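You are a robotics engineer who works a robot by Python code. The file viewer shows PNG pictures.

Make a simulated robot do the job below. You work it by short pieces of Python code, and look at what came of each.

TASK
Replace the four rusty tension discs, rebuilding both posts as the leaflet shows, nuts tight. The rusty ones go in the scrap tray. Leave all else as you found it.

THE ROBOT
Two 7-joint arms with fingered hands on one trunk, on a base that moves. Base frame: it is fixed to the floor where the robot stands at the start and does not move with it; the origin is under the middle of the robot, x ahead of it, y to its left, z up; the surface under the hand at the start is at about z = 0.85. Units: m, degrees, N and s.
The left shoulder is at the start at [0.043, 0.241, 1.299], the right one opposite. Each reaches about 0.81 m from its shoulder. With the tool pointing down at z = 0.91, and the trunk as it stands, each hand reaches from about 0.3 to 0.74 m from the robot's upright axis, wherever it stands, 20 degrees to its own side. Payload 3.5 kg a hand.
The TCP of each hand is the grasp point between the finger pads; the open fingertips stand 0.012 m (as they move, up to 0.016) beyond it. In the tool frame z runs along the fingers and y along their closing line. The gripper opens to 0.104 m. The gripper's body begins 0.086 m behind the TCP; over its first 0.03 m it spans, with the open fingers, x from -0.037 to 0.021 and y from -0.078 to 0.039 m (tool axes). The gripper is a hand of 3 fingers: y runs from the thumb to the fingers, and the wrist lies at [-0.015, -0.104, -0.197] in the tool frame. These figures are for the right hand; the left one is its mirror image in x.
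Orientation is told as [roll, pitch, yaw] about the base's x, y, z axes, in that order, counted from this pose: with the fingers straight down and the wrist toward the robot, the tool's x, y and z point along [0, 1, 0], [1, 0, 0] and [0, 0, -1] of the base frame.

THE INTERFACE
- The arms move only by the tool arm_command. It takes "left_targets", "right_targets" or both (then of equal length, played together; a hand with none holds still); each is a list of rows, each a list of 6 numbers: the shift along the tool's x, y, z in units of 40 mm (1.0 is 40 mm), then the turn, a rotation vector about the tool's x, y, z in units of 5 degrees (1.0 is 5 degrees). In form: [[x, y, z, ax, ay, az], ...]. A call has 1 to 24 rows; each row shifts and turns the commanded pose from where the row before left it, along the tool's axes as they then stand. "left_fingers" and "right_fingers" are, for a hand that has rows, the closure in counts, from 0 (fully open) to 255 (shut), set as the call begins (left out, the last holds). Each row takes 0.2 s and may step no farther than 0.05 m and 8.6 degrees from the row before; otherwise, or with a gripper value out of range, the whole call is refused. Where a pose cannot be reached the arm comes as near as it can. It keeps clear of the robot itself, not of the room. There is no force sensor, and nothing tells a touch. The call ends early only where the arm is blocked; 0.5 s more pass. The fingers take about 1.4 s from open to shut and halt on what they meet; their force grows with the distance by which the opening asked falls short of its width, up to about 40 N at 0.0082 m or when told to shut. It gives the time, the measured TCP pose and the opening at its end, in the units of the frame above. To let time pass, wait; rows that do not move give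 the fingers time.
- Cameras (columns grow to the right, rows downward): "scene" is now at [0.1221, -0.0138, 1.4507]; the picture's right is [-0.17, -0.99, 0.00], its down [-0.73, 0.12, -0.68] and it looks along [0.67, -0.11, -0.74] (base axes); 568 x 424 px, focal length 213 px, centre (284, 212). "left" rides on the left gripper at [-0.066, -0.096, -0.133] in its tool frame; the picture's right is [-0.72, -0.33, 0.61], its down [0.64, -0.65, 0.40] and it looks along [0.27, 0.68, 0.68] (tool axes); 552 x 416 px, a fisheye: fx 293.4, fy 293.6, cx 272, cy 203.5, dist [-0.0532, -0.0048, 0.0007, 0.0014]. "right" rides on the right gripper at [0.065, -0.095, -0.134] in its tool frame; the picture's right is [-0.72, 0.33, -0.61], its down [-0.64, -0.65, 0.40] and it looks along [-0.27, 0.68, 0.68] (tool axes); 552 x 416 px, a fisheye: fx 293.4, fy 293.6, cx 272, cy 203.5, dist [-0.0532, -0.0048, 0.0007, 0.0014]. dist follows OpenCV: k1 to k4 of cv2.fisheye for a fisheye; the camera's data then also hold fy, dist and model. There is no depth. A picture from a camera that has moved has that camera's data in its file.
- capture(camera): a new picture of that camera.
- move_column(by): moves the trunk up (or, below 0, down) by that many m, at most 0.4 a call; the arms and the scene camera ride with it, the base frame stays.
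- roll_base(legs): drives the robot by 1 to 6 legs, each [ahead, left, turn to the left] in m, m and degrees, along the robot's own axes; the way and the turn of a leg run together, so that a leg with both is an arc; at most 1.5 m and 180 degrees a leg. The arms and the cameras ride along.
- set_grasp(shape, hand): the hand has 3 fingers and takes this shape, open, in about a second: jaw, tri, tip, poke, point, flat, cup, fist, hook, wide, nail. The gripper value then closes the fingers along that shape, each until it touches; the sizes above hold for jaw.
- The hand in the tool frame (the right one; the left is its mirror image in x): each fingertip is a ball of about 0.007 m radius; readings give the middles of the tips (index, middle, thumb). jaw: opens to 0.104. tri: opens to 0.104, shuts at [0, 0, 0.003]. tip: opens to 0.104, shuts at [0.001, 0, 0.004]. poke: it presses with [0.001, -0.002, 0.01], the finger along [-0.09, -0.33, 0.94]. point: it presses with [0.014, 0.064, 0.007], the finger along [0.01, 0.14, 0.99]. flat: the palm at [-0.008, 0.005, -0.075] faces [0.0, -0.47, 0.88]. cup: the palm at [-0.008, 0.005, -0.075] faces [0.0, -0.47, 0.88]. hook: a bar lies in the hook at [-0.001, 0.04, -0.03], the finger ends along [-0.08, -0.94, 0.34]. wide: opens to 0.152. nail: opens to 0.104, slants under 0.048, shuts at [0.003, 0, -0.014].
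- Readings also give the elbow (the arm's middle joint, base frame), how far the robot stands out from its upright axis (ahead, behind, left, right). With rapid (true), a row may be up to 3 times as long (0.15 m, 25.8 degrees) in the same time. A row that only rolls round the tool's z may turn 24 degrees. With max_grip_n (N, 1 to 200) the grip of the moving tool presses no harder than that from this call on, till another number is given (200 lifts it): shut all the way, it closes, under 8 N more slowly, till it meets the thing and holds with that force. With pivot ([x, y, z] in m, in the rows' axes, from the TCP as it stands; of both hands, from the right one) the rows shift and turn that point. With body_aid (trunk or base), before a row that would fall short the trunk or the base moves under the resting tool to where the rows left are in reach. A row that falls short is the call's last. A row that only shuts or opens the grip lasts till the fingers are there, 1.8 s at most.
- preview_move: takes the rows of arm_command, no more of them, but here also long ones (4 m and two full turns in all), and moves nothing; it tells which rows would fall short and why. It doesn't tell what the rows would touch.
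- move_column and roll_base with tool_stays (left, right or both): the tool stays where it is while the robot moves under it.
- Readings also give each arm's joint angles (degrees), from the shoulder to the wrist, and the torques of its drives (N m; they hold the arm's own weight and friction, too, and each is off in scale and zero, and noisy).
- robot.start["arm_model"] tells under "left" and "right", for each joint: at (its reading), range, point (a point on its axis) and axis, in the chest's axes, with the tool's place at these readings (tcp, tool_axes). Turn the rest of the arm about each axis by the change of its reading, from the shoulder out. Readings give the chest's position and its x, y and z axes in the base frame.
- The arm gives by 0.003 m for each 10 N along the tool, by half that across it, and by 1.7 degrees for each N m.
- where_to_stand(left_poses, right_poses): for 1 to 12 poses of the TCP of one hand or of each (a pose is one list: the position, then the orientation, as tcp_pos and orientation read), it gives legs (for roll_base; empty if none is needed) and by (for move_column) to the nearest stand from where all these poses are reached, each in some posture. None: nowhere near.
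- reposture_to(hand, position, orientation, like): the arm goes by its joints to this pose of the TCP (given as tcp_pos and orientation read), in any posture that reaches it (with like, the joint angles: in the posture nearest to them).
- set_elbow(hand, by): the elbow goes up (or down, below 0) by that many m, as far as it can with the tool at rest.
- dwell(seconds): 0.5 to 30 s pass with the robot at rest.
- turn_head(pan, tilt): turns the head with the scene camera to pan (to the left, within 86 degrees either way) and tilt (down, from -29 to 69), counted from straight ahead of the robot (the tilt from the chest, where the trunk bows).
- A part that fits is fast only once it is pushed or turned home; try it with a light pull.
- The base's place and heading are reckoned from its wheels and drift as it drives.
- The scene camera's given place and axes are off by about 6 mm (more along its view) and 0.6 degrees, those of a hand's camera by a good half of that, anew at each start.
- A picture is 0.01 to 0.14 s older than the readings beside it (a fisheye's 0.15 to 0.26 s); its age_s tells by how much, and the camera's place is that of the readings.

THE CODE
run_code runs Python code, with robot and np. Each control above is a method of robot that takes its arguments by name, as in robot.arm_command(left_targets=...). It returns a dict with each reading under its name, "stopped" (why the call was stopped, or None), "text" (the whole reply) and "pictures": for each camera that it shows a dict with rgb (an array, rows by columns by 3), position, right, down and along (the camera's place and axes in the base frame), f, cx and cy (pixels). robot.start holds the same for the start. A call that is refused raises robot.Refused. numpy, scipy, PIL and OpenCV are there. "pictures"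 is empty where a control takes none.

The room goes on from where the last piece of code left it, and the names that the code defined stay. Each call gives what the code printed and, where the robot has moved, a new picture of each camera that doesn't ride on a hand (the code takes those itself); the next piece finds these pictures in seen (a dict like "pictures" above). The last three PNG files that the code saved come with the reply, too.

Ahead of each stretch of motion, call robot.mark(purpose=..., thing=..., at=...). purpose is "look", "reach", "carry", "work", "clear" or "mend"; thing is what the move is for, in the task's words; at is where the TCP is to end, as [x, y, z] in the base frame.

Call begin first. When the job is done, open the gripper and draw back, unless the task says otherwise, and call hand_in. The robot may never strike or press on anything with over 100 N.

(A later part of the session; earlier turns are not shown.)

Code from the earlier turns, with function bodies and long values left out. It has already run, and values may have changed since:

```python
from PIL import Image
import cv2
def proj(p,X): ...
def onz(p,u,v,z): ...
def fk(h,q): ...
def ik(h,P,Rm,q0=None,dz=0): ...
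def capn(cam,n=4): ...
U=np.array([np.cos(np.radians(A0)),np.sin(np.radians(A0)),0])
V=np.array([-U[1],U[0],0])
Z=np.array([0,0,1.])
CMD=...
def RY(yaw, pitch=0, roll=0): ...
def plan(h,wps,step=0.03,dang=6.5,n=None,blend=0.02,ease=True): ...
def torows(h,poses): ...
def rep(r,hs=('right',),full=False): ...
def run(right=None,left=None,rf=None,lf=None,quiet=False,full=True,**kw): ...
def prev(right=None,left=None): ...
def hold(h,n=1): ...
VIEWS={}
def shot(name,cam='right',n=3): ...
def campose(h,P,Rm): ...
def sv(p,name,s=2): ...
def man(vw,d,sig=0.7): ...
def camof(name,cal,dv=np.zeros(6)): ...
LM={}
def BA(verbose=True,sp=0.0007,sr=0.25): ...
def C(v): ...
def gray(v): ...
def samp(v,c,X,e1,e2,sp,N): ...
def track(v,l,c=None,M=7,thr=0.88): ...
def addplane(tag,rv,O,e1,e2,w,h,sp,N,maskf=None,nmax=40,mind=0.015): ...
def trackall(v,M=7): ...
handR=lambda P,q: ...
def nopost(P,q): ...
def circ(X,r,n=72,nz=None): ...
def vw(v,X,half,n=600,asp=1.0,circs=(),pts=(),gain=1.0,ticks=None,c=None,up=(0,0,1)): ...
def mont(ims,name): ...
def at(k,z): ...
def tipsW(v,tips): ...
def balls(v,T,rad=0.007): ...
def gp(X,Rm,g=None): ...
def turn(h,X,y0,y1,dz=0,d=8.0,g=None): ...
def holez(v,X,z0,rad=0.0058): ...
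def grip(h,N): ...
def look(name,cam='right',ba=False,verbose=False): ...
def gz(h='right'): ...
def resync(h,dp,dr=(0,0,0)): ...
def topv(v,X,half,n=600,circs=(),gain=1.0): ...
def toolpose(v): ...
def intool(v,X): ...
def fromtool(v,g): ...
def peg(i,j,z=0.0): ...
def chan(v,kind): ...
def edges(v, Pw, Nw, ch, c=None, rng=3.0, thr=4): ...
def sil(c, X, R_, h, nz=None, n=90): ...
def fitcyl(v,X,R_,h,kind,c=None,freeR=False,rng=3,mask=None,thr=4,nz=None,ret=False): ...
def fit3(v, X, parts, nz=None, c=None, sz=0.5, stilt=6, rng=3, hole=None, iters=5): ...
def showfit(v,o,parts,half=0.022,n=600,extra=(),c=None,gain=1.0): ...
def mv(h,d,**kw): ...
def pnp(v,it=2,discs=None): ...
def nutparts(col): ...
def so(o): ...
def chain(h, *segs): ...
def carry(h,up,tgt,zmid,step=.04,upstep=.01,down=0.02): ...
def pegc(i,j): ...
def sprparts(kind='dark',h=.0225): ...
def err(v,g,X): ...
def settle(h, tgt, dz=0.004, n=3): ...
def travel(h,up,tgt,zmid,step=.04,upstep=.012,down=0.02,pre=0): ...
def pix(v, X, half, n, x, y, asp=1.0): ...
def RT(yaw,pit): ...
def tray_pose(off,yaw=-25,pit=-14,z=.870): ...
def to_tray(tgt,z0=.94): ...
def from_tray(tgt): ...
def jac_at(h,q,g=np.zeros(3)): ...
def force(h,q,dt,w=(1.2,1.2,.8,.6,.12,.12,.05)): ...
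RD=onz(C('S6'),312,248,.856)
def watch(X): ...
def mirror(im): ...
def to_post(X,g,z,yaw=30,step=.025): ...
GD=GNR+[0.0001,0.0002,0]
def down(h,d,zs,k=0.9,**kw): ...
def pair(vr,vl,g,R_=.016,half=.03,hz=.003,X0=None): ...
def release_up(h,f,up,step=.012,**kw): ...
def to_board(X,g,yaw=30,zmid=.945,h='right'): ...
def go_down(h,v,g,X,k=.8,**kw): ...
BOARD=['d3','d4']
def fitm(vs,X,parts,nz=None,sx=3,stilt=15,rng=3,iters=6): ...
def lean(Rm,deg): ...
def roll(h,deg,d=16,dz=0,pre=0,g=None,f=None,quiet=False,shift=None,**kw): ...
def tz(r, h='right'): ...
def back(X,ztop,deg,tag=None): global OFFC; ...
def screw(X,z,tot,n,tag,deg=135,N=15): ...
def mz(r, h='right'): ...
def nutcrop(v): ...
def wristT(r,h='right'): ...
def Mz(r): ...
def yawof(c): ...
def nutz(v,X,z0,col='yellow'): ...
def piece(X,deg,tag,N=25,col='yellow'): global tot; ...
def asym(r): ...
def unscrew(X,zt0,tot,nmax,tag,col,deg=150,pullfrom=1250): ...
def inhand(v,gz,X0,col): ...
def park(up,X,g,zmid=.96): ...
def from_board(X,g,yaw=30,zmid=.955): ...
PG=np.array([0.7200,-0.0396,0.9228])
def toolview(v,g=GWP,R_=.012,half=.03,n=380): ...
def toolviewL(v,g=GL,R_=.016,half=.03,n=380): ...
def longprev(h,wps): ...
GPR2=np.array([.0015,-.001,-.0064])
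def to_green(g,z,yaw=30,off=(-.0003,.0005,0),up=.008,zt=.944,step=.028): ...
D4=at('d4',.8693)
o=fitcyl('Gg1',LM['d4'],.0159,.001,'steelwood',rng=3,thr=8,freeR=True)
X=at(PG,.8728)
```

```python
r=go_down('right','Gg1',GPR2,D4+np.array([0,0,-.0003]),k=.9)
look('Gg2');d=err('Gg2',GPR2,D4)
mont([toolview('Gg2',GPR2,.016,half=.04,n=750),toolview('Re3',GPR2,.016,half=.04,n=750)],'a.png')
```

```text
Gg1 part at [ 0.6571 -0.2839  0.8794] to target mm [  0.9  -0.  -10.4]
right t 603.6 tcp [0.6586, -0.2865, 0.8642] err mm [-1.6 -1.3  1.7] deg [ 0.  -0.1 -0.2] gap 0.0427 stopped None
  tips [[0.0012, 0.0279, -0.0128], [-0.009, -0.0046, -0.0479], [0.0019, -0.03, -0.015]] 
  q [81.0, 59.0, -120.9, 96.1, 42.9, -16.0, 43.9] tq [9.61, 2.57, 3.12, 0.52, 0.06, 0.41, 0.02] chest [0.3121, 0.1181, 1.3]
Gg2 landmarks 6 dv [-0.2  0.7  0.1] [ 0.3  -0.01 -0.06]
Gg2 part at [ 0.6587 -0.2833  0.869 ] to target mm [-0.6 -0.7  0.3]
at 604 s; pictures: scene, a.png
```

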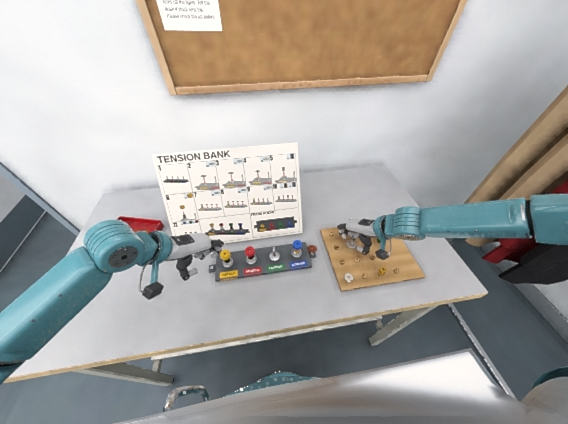

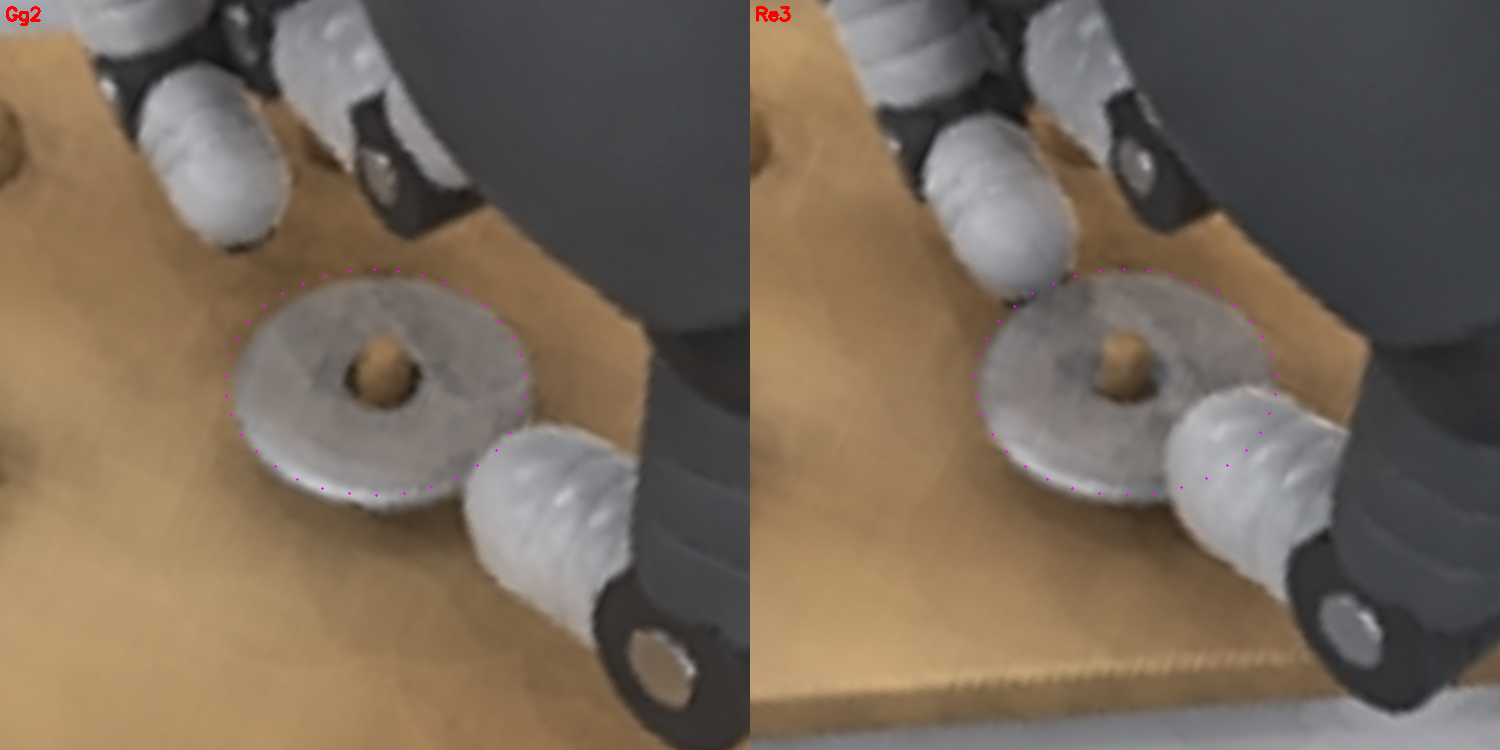

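```python
r=grip('right',3);rep(r,['right'],True)
BOARD.remove('d4')
robot.mark(purpose='carry',thing='new tension disc (dome down)',at=[float(x) for x in gp(at(PG,.8795),RY(30),GD)[0]])
P,Rm=CMD['right'];P=P.copy();s=np.array([0,-.0003,0])
r=run(right=[(P+s+.002*Z,Rm),(P+s+.0045*Z,Rm),(P+s+.006*Z,Rm)],max_grip_n=3)
look('Gg3')
mont([toolview(v,GD,.016,n=500) for v in ['Re4','Re5','Gg3']],'a.png')
```

```text
right t 605.1 tcp [0.6584, -0.2867, 0.8645] err mm [-1.8 -1.5  2. ] deg [ 0.  -0.1 -0.2] gap 0.0248 stopped None
  tips [[0.0022, 0.0181, -0.0128], [-0.0097, -0.0042, -0.051], [0.0019, -0.0236, -0.0147]] 
  q [81.1, 59.0, -121.0, 96.2, 43.0, -16.0, 43.9] tq [9.33, 1.49, 3.17, 0.54, 0.1, 0.3, 0.07] chest [0.312, 0.1182, 1.3]
right t 606.0 tcp [0.6582, -0.2855, 0.8695] err mm [-2. -0.  1.] deg [ 0.   0.  -0.2] gap 0.0247 stopped None
  tips [[0.0022, 0.0181, -0.0128], [-0.009, -0.0044, -0.0527], [0.0019, -0.0236, -0.0147]] 
  q [82.3, 59.5, -121.5, 97.1, 43.9, -16.5, 43.3] tq [10.0, 2.17, 3.04, 0.86, 0.15, 0.25, 0.03] chest [0.3122, 0.1181, 1.3]
Gg3 landmarks 5 dv [-1.5 -0.1 -0.8] [ 0.12 -0.05 -0.08]
at 606 s; pictures: scene, a.png
```

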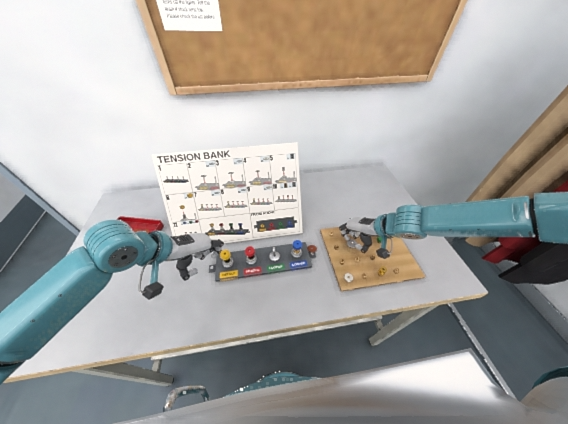

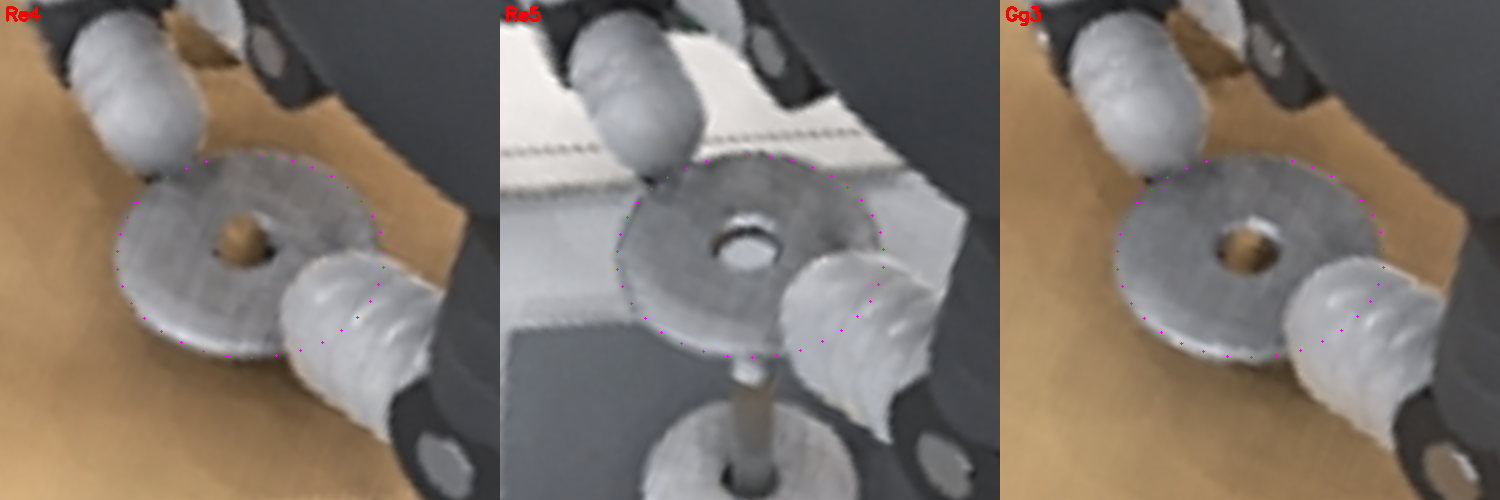

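```python
r=run(right=to_green(GD,.9275,off=(.0005,.0007,0)),max_grip_n=3)
look('Gg4');look('Gg4l','left')
d=err('Gg4',GD,at(PG,.9275))
X=fromtool('Gg4',GD)
mont([vw(v,X-.003*Z,.03,n=750,circs=[(X,.016),(X,.004),(at(PG,.917),.002),(at(PG,.905),.003)],gain=g_) for v,g_ in (('Gg4',1),('Gg4l',1.25))],'a.png')
```

```text
right t 610.3 tcp [0.7211, -0.0428, 0.9235] err mm [-0.5 -2.8  0.8] deg [ 0.   0.  -0.2] gap 0.0002 stopped None
  tips [[0.0037, 0.0046, -0.0125], [-0.0086, -0.0038, -0.0465], [0.001, -0.0081, -0.0139]] 
  q [80.5, 28.4, -108.7, 105.1, 33.6, -51.4, 71.8] tq [12.14, 0.14, 4.25, 1.54, -0.31, 0.07, 0.08] chest [0.3142, 0.1173, 1.2996]
Gg4 landmarks 51 dv [-0.3 -1.4 -0.1] [ 0.18 -0.02 -0.13]
Gg4l landmarks 29 dv [ 2.7  0.8 -0.6] [ 0.17  0.05 -0.14]
Gg4 part at [ 0.7202 -0.0403  0.9274] to target mm [-0.2  0.7  0.1]
at 610 s; pictures: scene, a.png
```

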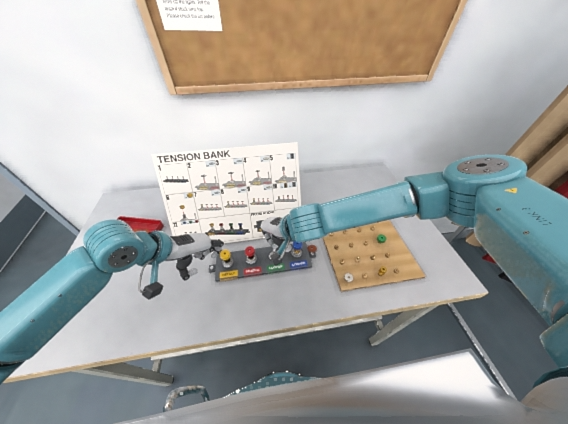

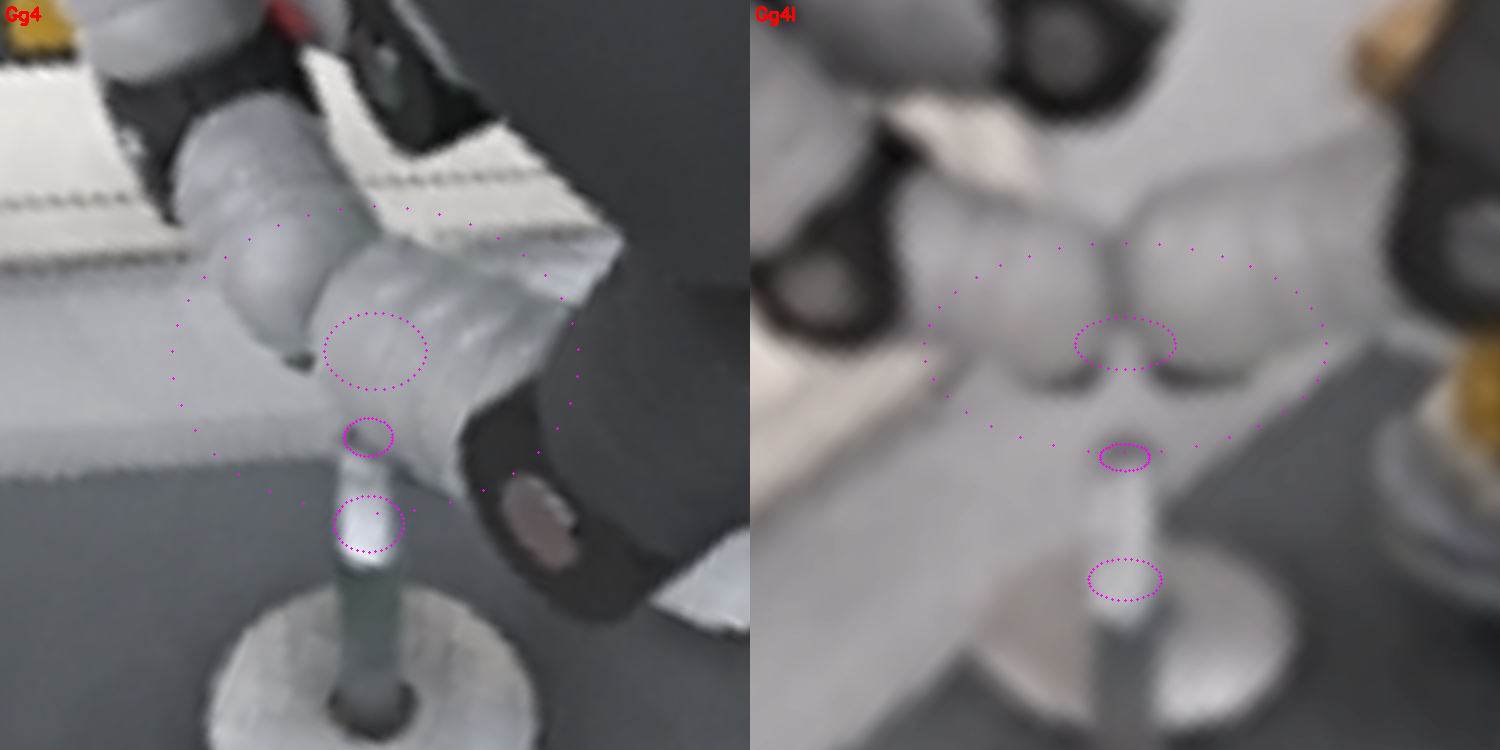

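```python
p=capn('scene',4);
Image.fromarray(p['rgb'][190:330,180:460]).resize((1400,700),Image.BICUBIC).save('a.png')
sv(VIEWS['Gg4'],'b.png',2);sv(VIEWS['Gg4l'],'c.png',2)
```

```text
at 610 s; pictures: a.png, b.png, c.png
```

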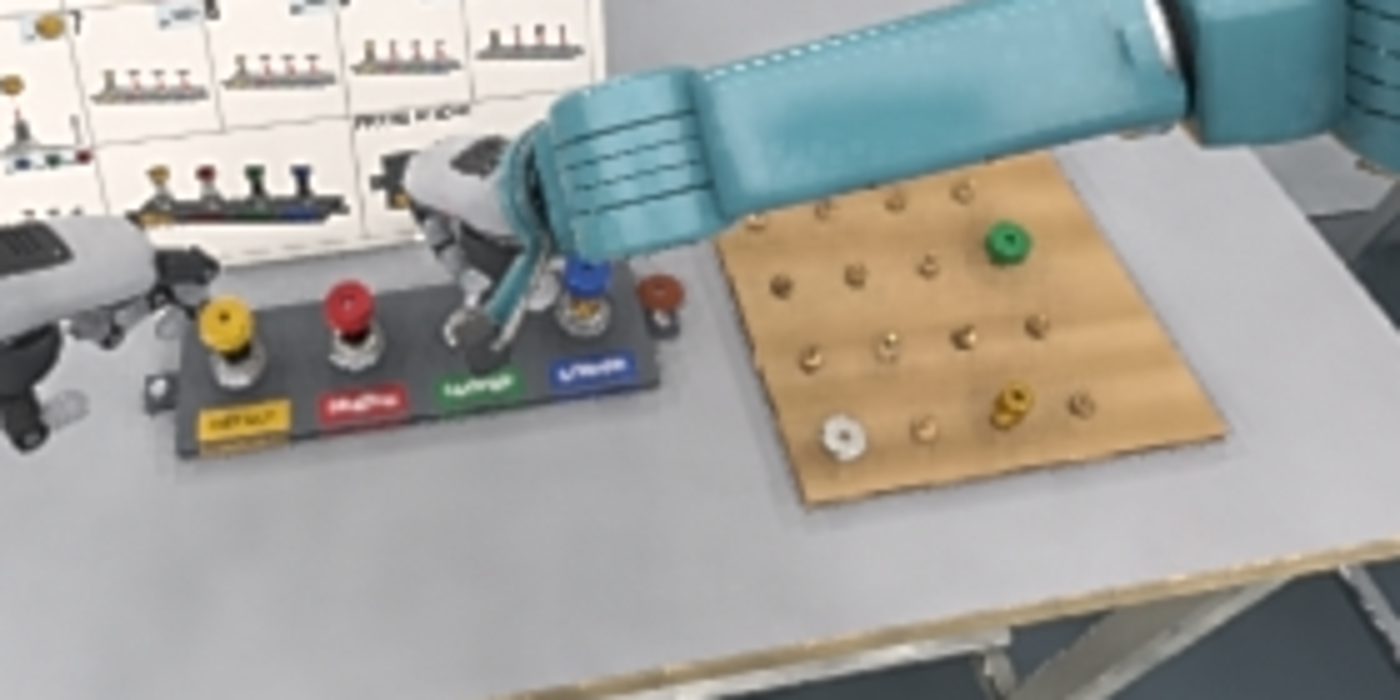

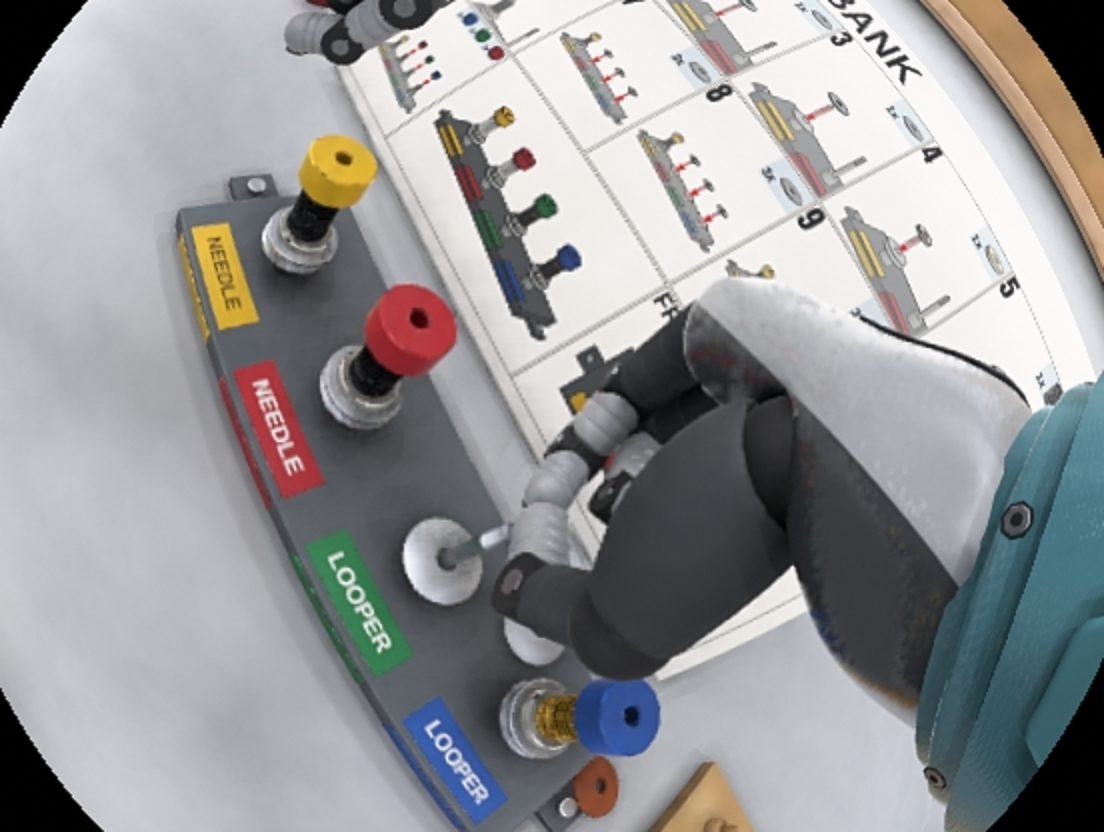

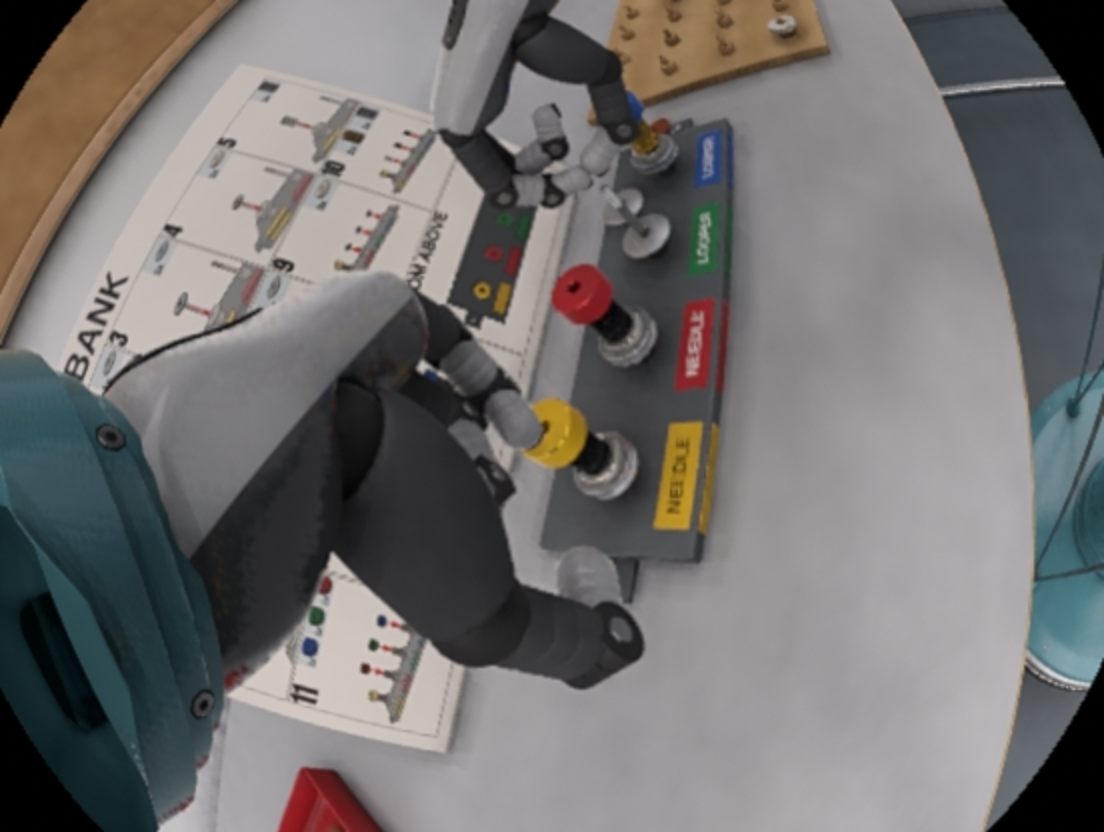

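```python
shot('Gh0','right',6);pnp('Gh0');shot('Gh0l','left',10);pnp('Gh0l')
X0=onz(C('Gh0l'),311,103,.862);print(X0,(X0-PG[:3] if len(PG)==3 else X0-at(PG,0))@U,(X0-at(PG,0))@V)
mont([topv('Gh0',at(X0,.862),.05,n=750,circs=[(at(X0,.862),.016)]),topv('Gh0l',at(X0,.862),.05,n=750,circs=[(at(X0,.862),.016)],gain=1.3)],'a.png')
mont([vw('Gh0',X0,.03,n=750),vw('Gh0l',X0,.03,n=750,gain=1.3)],'b.png')
```

```text
[ 0.7369 -0.089   0.862 ] 0.02982240225880016 -0.04279394536309857
at 610 s; pictures: a.png, b.png
```

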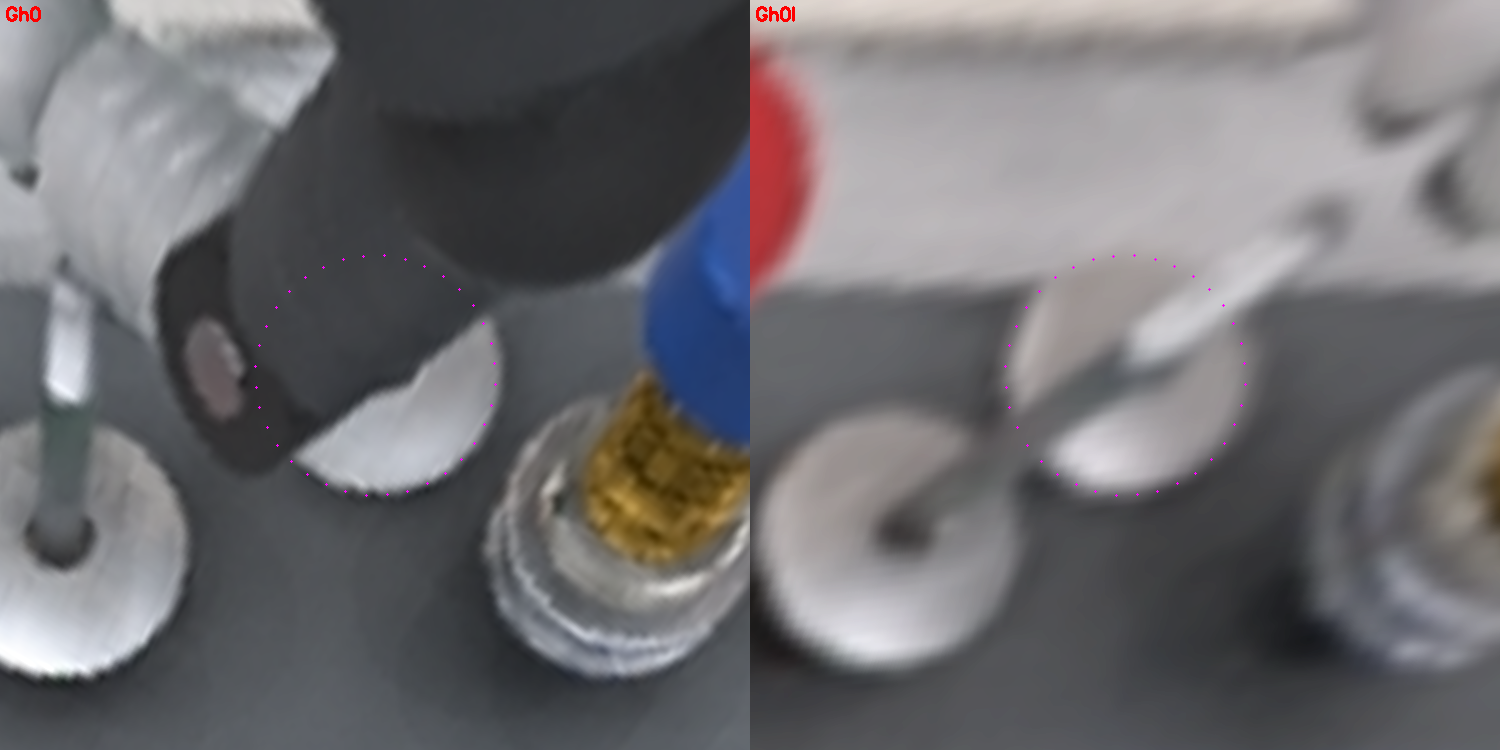

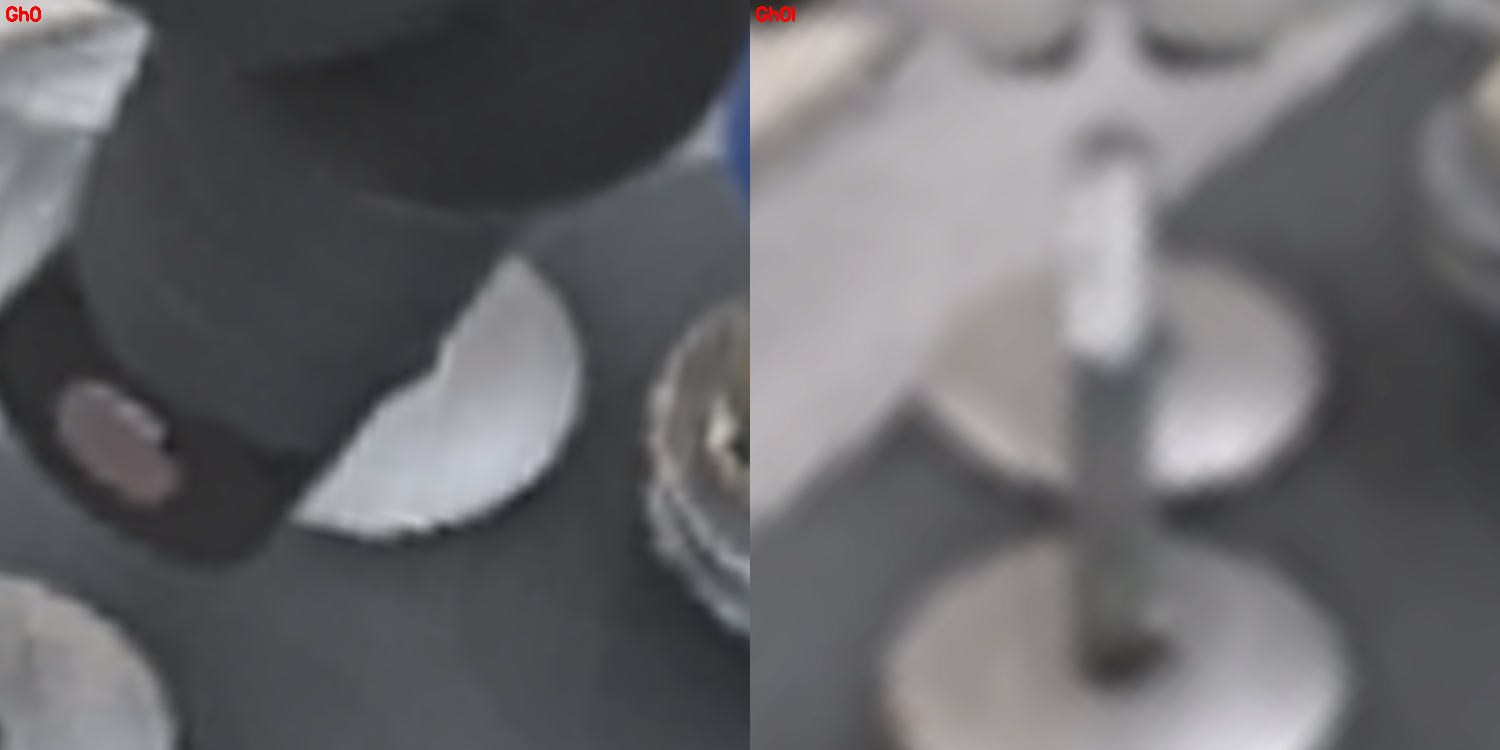

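```python
def uv(P): d=np.asarray(P)-at(PG,.8485);return (np.array([d@U,d@V,d[2]])*1e3).round(1)
def UV(u,v,z): return at(PG,.8485)+(u*U+v*V+z*Z)*1e-3
L_=np.array([uv(LM[k]) for k in LM if k.startswith('lf')]);A=np.c_[np.ones(len(L_)),L_[:,1],L_[:,2]]
print('leaflet U=a+bV+cZ',np.linalg.lstsq(A,L_[:,0],rcond=None)[0],L_.min(0),L_.max(0))
c=C('Gh0l')
for w in [(470,45),(495,120),(512,200),(516,290),(505,370)]: print('edge',uv(onz(c,*w,.8485)))
print('plate',[uv(LM[k]) for k in LM if k.startswith('pl')][:12])
print('board',uv(peg(0,0,.866)),uv(peg(0,3,.866)),uv(peg(3,0,.866)),'RD',uv(RD))
XD=at(np.array([.7366,-.0897]),.861);print(uv(XD))
print(longprev('right',[(at(CMD['right'][0],.95),RY(30)),gp(at(XD,.95),RY(90),GPR2),gp(XD,RY(90),GPR2)]))
for (u,v) in [(-115,40),(-115,90)]:
  for yaw in (0,15,30):
    for th in (60,70):
        Rm=lean(RY(yaw),th);S=UV(u,v,0);t=gp(S+.016*Rm[:,0],Rm,GD)
        print(u,v,yaw,th,longprev('right',[gp(at(XD,.95),RY(90),GPR2),(at(t[0],.95),lean(RY(yaw+15),th/2)),t]).split('\n')[0][:260])
  for yaw in (0,15):
    Rm=lean(RY(yaw),-25);t=gp(UV(u,v+21,18),Rm,np.array([-.003,-.001,-.0135]))
    print('L',u,v,yaw,longprev('left',[(at(t[0]+.05*V,.94),RY(-10)),t]).split('\n')[0][:260])
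```

```text
leaflet U=a+bV+cZ [82.3664 -0.0068  0.5786] [ 88.9 -25.   12.5] [217.7 293.3 233.7]
edge [-200.1 -102.6    0. ]
edge [-196.7   24.2    0. ]
edge [-198.2  110.4    0. ]
edge [-199.8  186.1    0. ]
edge [-200.7  249.8    0. ]
plate [array([-31.6,  85.7,  11.6]), array([-32.8, -56. ,  11.9]), array([-33.4,  57.9,  11.6]), array([-32.6,  13.7,  11.6]), array([-31.6, -86.3,  12. ]), array([-31.5, -17. ,  11.8]), array([-32.4, 155.1,  11.5]), array([-31.1,  -0.8,  11.7]), array([-32.5,  73. ,  11.7]), array([-31.1, -70.6,  11.6]), array([-33.8, 127.3,  11.5]), array([-39.2, 115.8,  11.4])]
board [-100.7 -202.9   17.5] [ -99.8 -352.9   17.5] [  61.3 -201.9   17.5] RD [  18.  -126.6    7.5]
[ 29.8 -43.6  12.5]
every row is in reach
right fingertips at the last pose, as now bent (base frame): [[0.735, -0.085, 0.868], [0.745, -0.097, 0.902], [0.733, -0.097, 0.869]]
-115 40 0 60 every row is in reach
-115 40 0 70 every row is in reach
-115 40 15 60 every row is in reach
-115 40 15 70 every row is in reach
-115 40 30 60 every row is in reach
-115 40 30 70 every row is in reach
L -115 40 0 every row is in reach
L -115 40 15 every row is in reach
-115 90 0 60 every row is in reach
-115 90 0 70 every row is in reach
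-115 90 15 60 every row is in reach
-115 90 15 70 every row is in reach
-115 90 30 60 every row is in reach
-115 90 30 70 every row is in reach
L -115 90 0 every row is in reach
L -115 90 15 every row is in reach
at 610 s; pictures: scene
```

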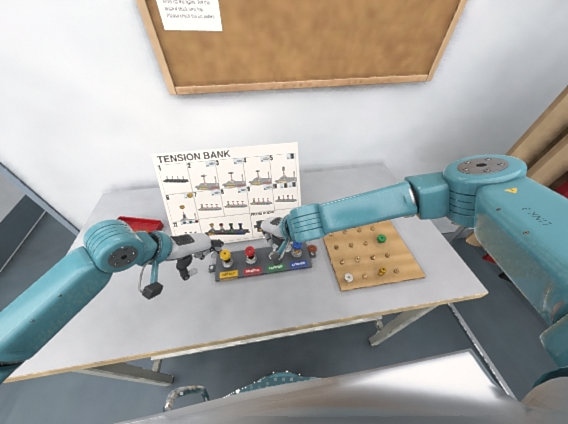

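```python
RP=lean(RY(90),3);print(RP[:,2]@U)
GPT=np.array([.0015,-.001,-.0052])
t=gp(at(XD,.861)-RP[:,2]*.0,RP,GPT);th=(at(t[0],.926),RP)
robot.mark(purpose='mend',thing='dropped new tension disc',at=[float(x) for x in t[0]])
P=CMD['right'][0].copy()
pr=chain('right',lambda:plan('right',[(at(P+.004*U,.94),RY(38)),(at(th[0],.942),RP),(th[0]+.005*Z,None)],step=.02,blend=.012),lambda:settle('right',th,.005))
print(len(pr))
r=run(right=pr,rf=150,max_grip_n=20)
look('Gh1');look('Gh1l','left')
mont([topv('Gh1',XD,.05,n=750,circs=[(XD,.016)]),vw('Gh1l',at(XD,.9),.08,n=750,circs=[(XD,.016)],gain=1.3)],'a.png');sv(VIEWS['Gh1'],'b.png')
```

```text
-0.052335956242943835
15
right t 613.5 tcp [0.7389, -0.0898, 0.9277] err mm [ 0.8 -0.7  1.7] deg [-0.1  0.  -0.4] gap 0.0423 stopped None
  tips [[0.001, 0.0293, -0.0144], [-0.0086, -0.0038, -0.0465], [0.0007, -0.0287, -0.0135]] 
  q [79.6, 28.1, -101.3, 72.0, 119.5, -48.1, -61.7] tq [13.62, 0.12, 3.68, 0.45, 0.45, 0.11, 0.12] chest [0.314, 0.117, 1.3012]
Gh1 landmarks 20 dv [ 1.2 -1.5  1.3] [ 0.07 -0.02 -0.36]
Gh1l landmarks 29 dv [ 2.8  0.8 -0.5] [ 0.17  0.06 -0.15]
at 614 s; pictures: scene, a.png, b.png
```

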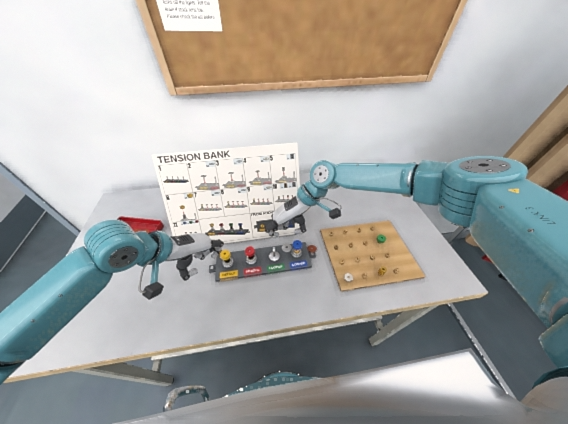

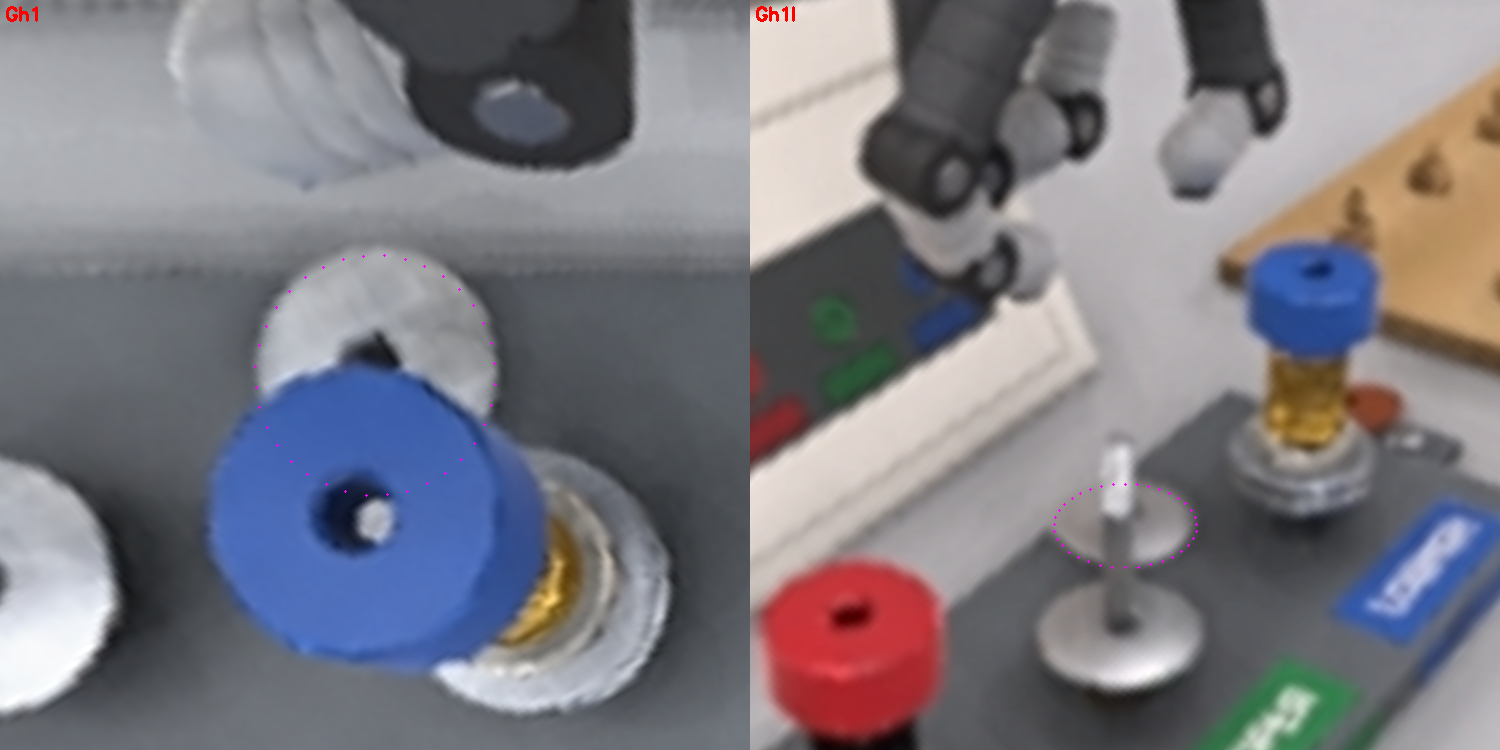

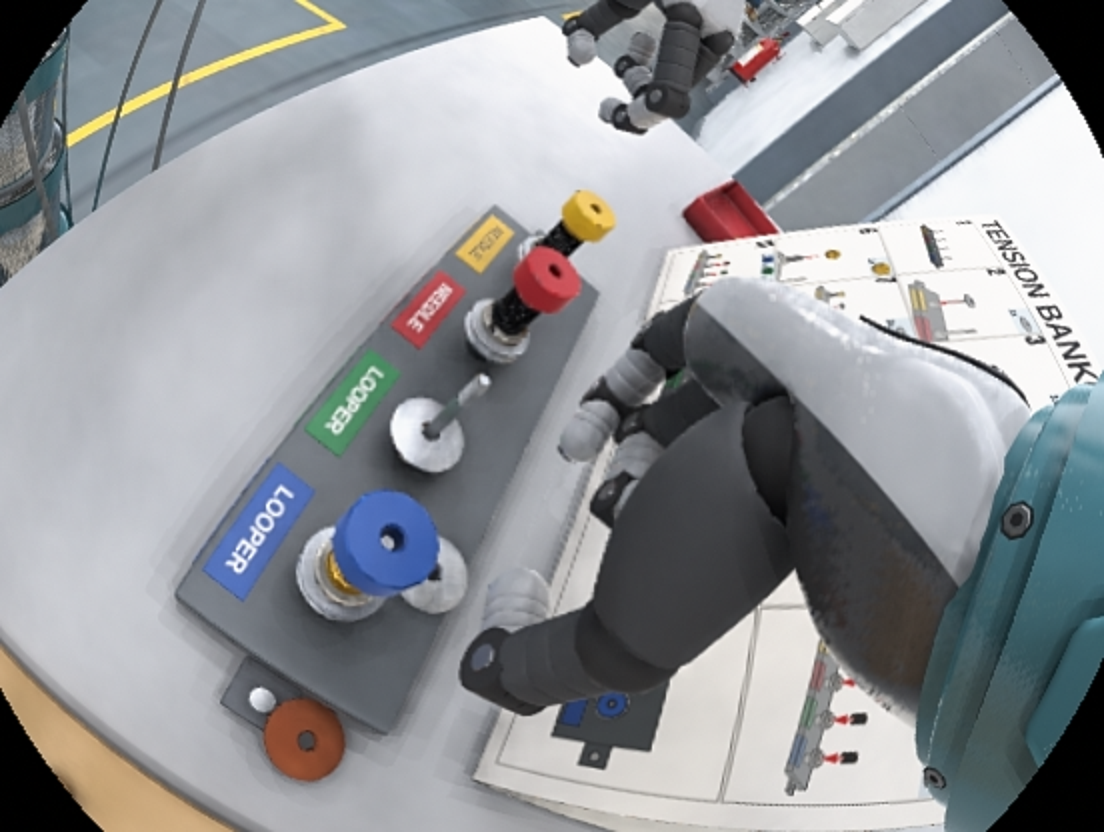

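```python
PB=at(PG,0)-.07*V
XD=XD+.0008*U
dz=toolpose('Gh1')[0][2]-(.861-.0052);print(dz)
def ov(v,objs,s=2,gain=1):
    c=C(v);im=np.clip(np.array(Image.fromarray(VIEWS[v]['rgb']).resize((552*s,416*s),Image.BICUBIC))*gain,0,255).astype(np.uint8)
    for X,R_,col in objs:
        for x,y in proj(c,circ(X,R_,n=60)): cv2.circle(im,(int((x+.5)*s),int((y+.5)*s)),1,col,-1)
    return im
objs=[(at(PB,.923+dz),.014,(255,0,255)),(at(PB,.911+dz),.014,(255,0,255)),(at(PB,.88+dz),.016,(0,255,0)),(at(PG,.873+dz),.016,(0,255,0)),(at(PG,.917+dz),.003,(255,255,0)),(at(XD,.861+dz),.016,(255,0,0))]
Image.fromarray(ov('Gh1',objs)).save('a.png');Image.fromarray(ov('Gh1l',objs,4,1.3)[0:700,700:1700]).save('b.png')
```

```text
0.07152934344046025
at 614 s; pictures: a.png, b.png
```

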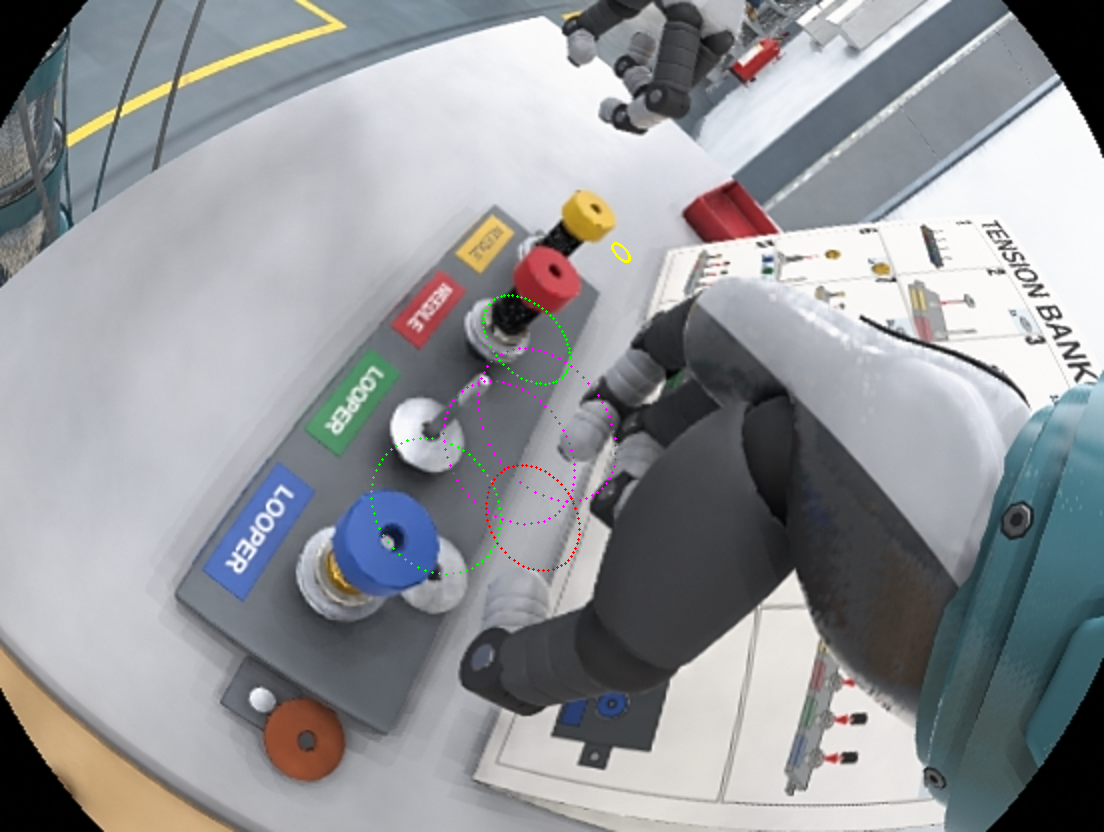

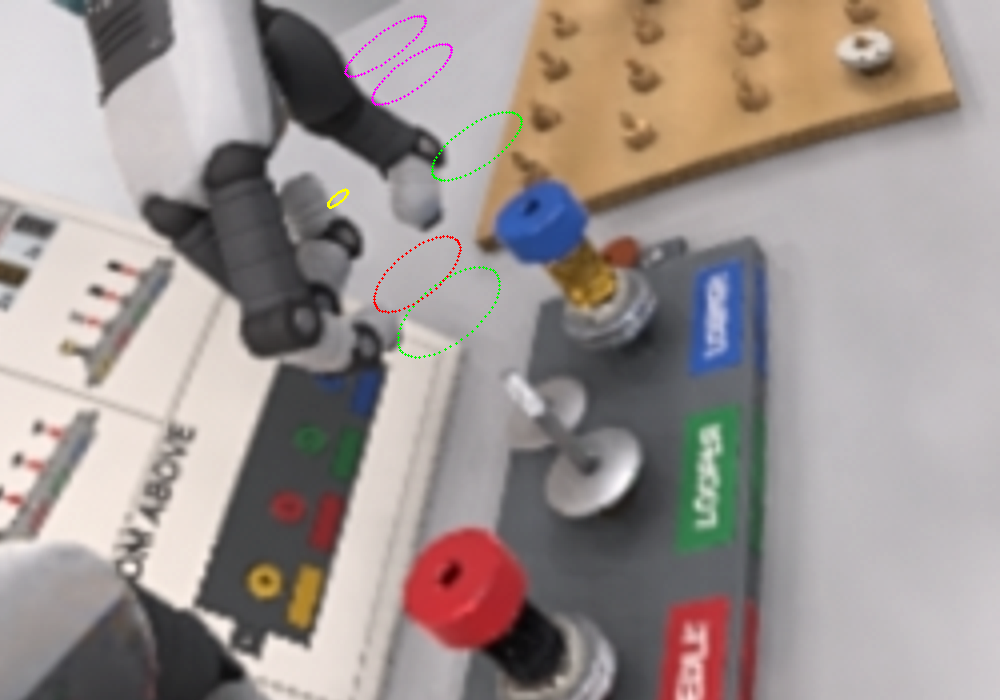

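```python
def fitgrey(v,X,R_=.0159,thr=8):
    return fitcyl(v,X,R_,.001,'grey',rng=3,thr=thr)
d=err('Gh1',GPT,XD)
r=down('right',d,[.006,.018,.032,.046,.057,.0635],k=1)
look('Gh2');look('Gh2l','left')
d=err('Gh2',GPT,XD)
mont([vw('Gh2',XD,.045,n=750,circs=[(XD,.016)]),vw('Gh2l',XD+.01*Z,.06,n=750,circs=[(XD,.016)],gain=1.3)],'a.png')
```

```text
Gh1 part at [ 0.7378 -0.0912  0.9326] to target mm [ -0.4   1.3 -71.6]
right t 615.1 tcp [0.736, -0.09, 0.8617] err mm [-1.7 -2.2 -0.8] deg [-0.1  0.  -0.4] gap 0.0423 stopped None
  tips [[0.001, 0.0293, -0.0144], [-0.0086, -0.0038, -0.0465], [0.0007, -0.0287, -0.0135]] 
  q [71.7, 23.7, -100.8, 61.8, 121.0, -46.0, -70.4] tq [14.21, 1.05, 2.84, 0.94, 0.46, 0.09, 0.1] chest [0.3141, 0.117, 1.301]
Gh2 landmarks 33 dv [-0.6 -1.9 -0.9] [ 0.06  0.06 -0.42]
Gh2l landmarks 29 dv [ 2.8  0.8 -0.4] [ 0.2   0.05 -0.13]
Gh2 part at [ 0.7356 -0.0903  0.8668] to target mm [ 1.8  0.3 -5.8]
at 615 s; pictures: scene, a.png
```

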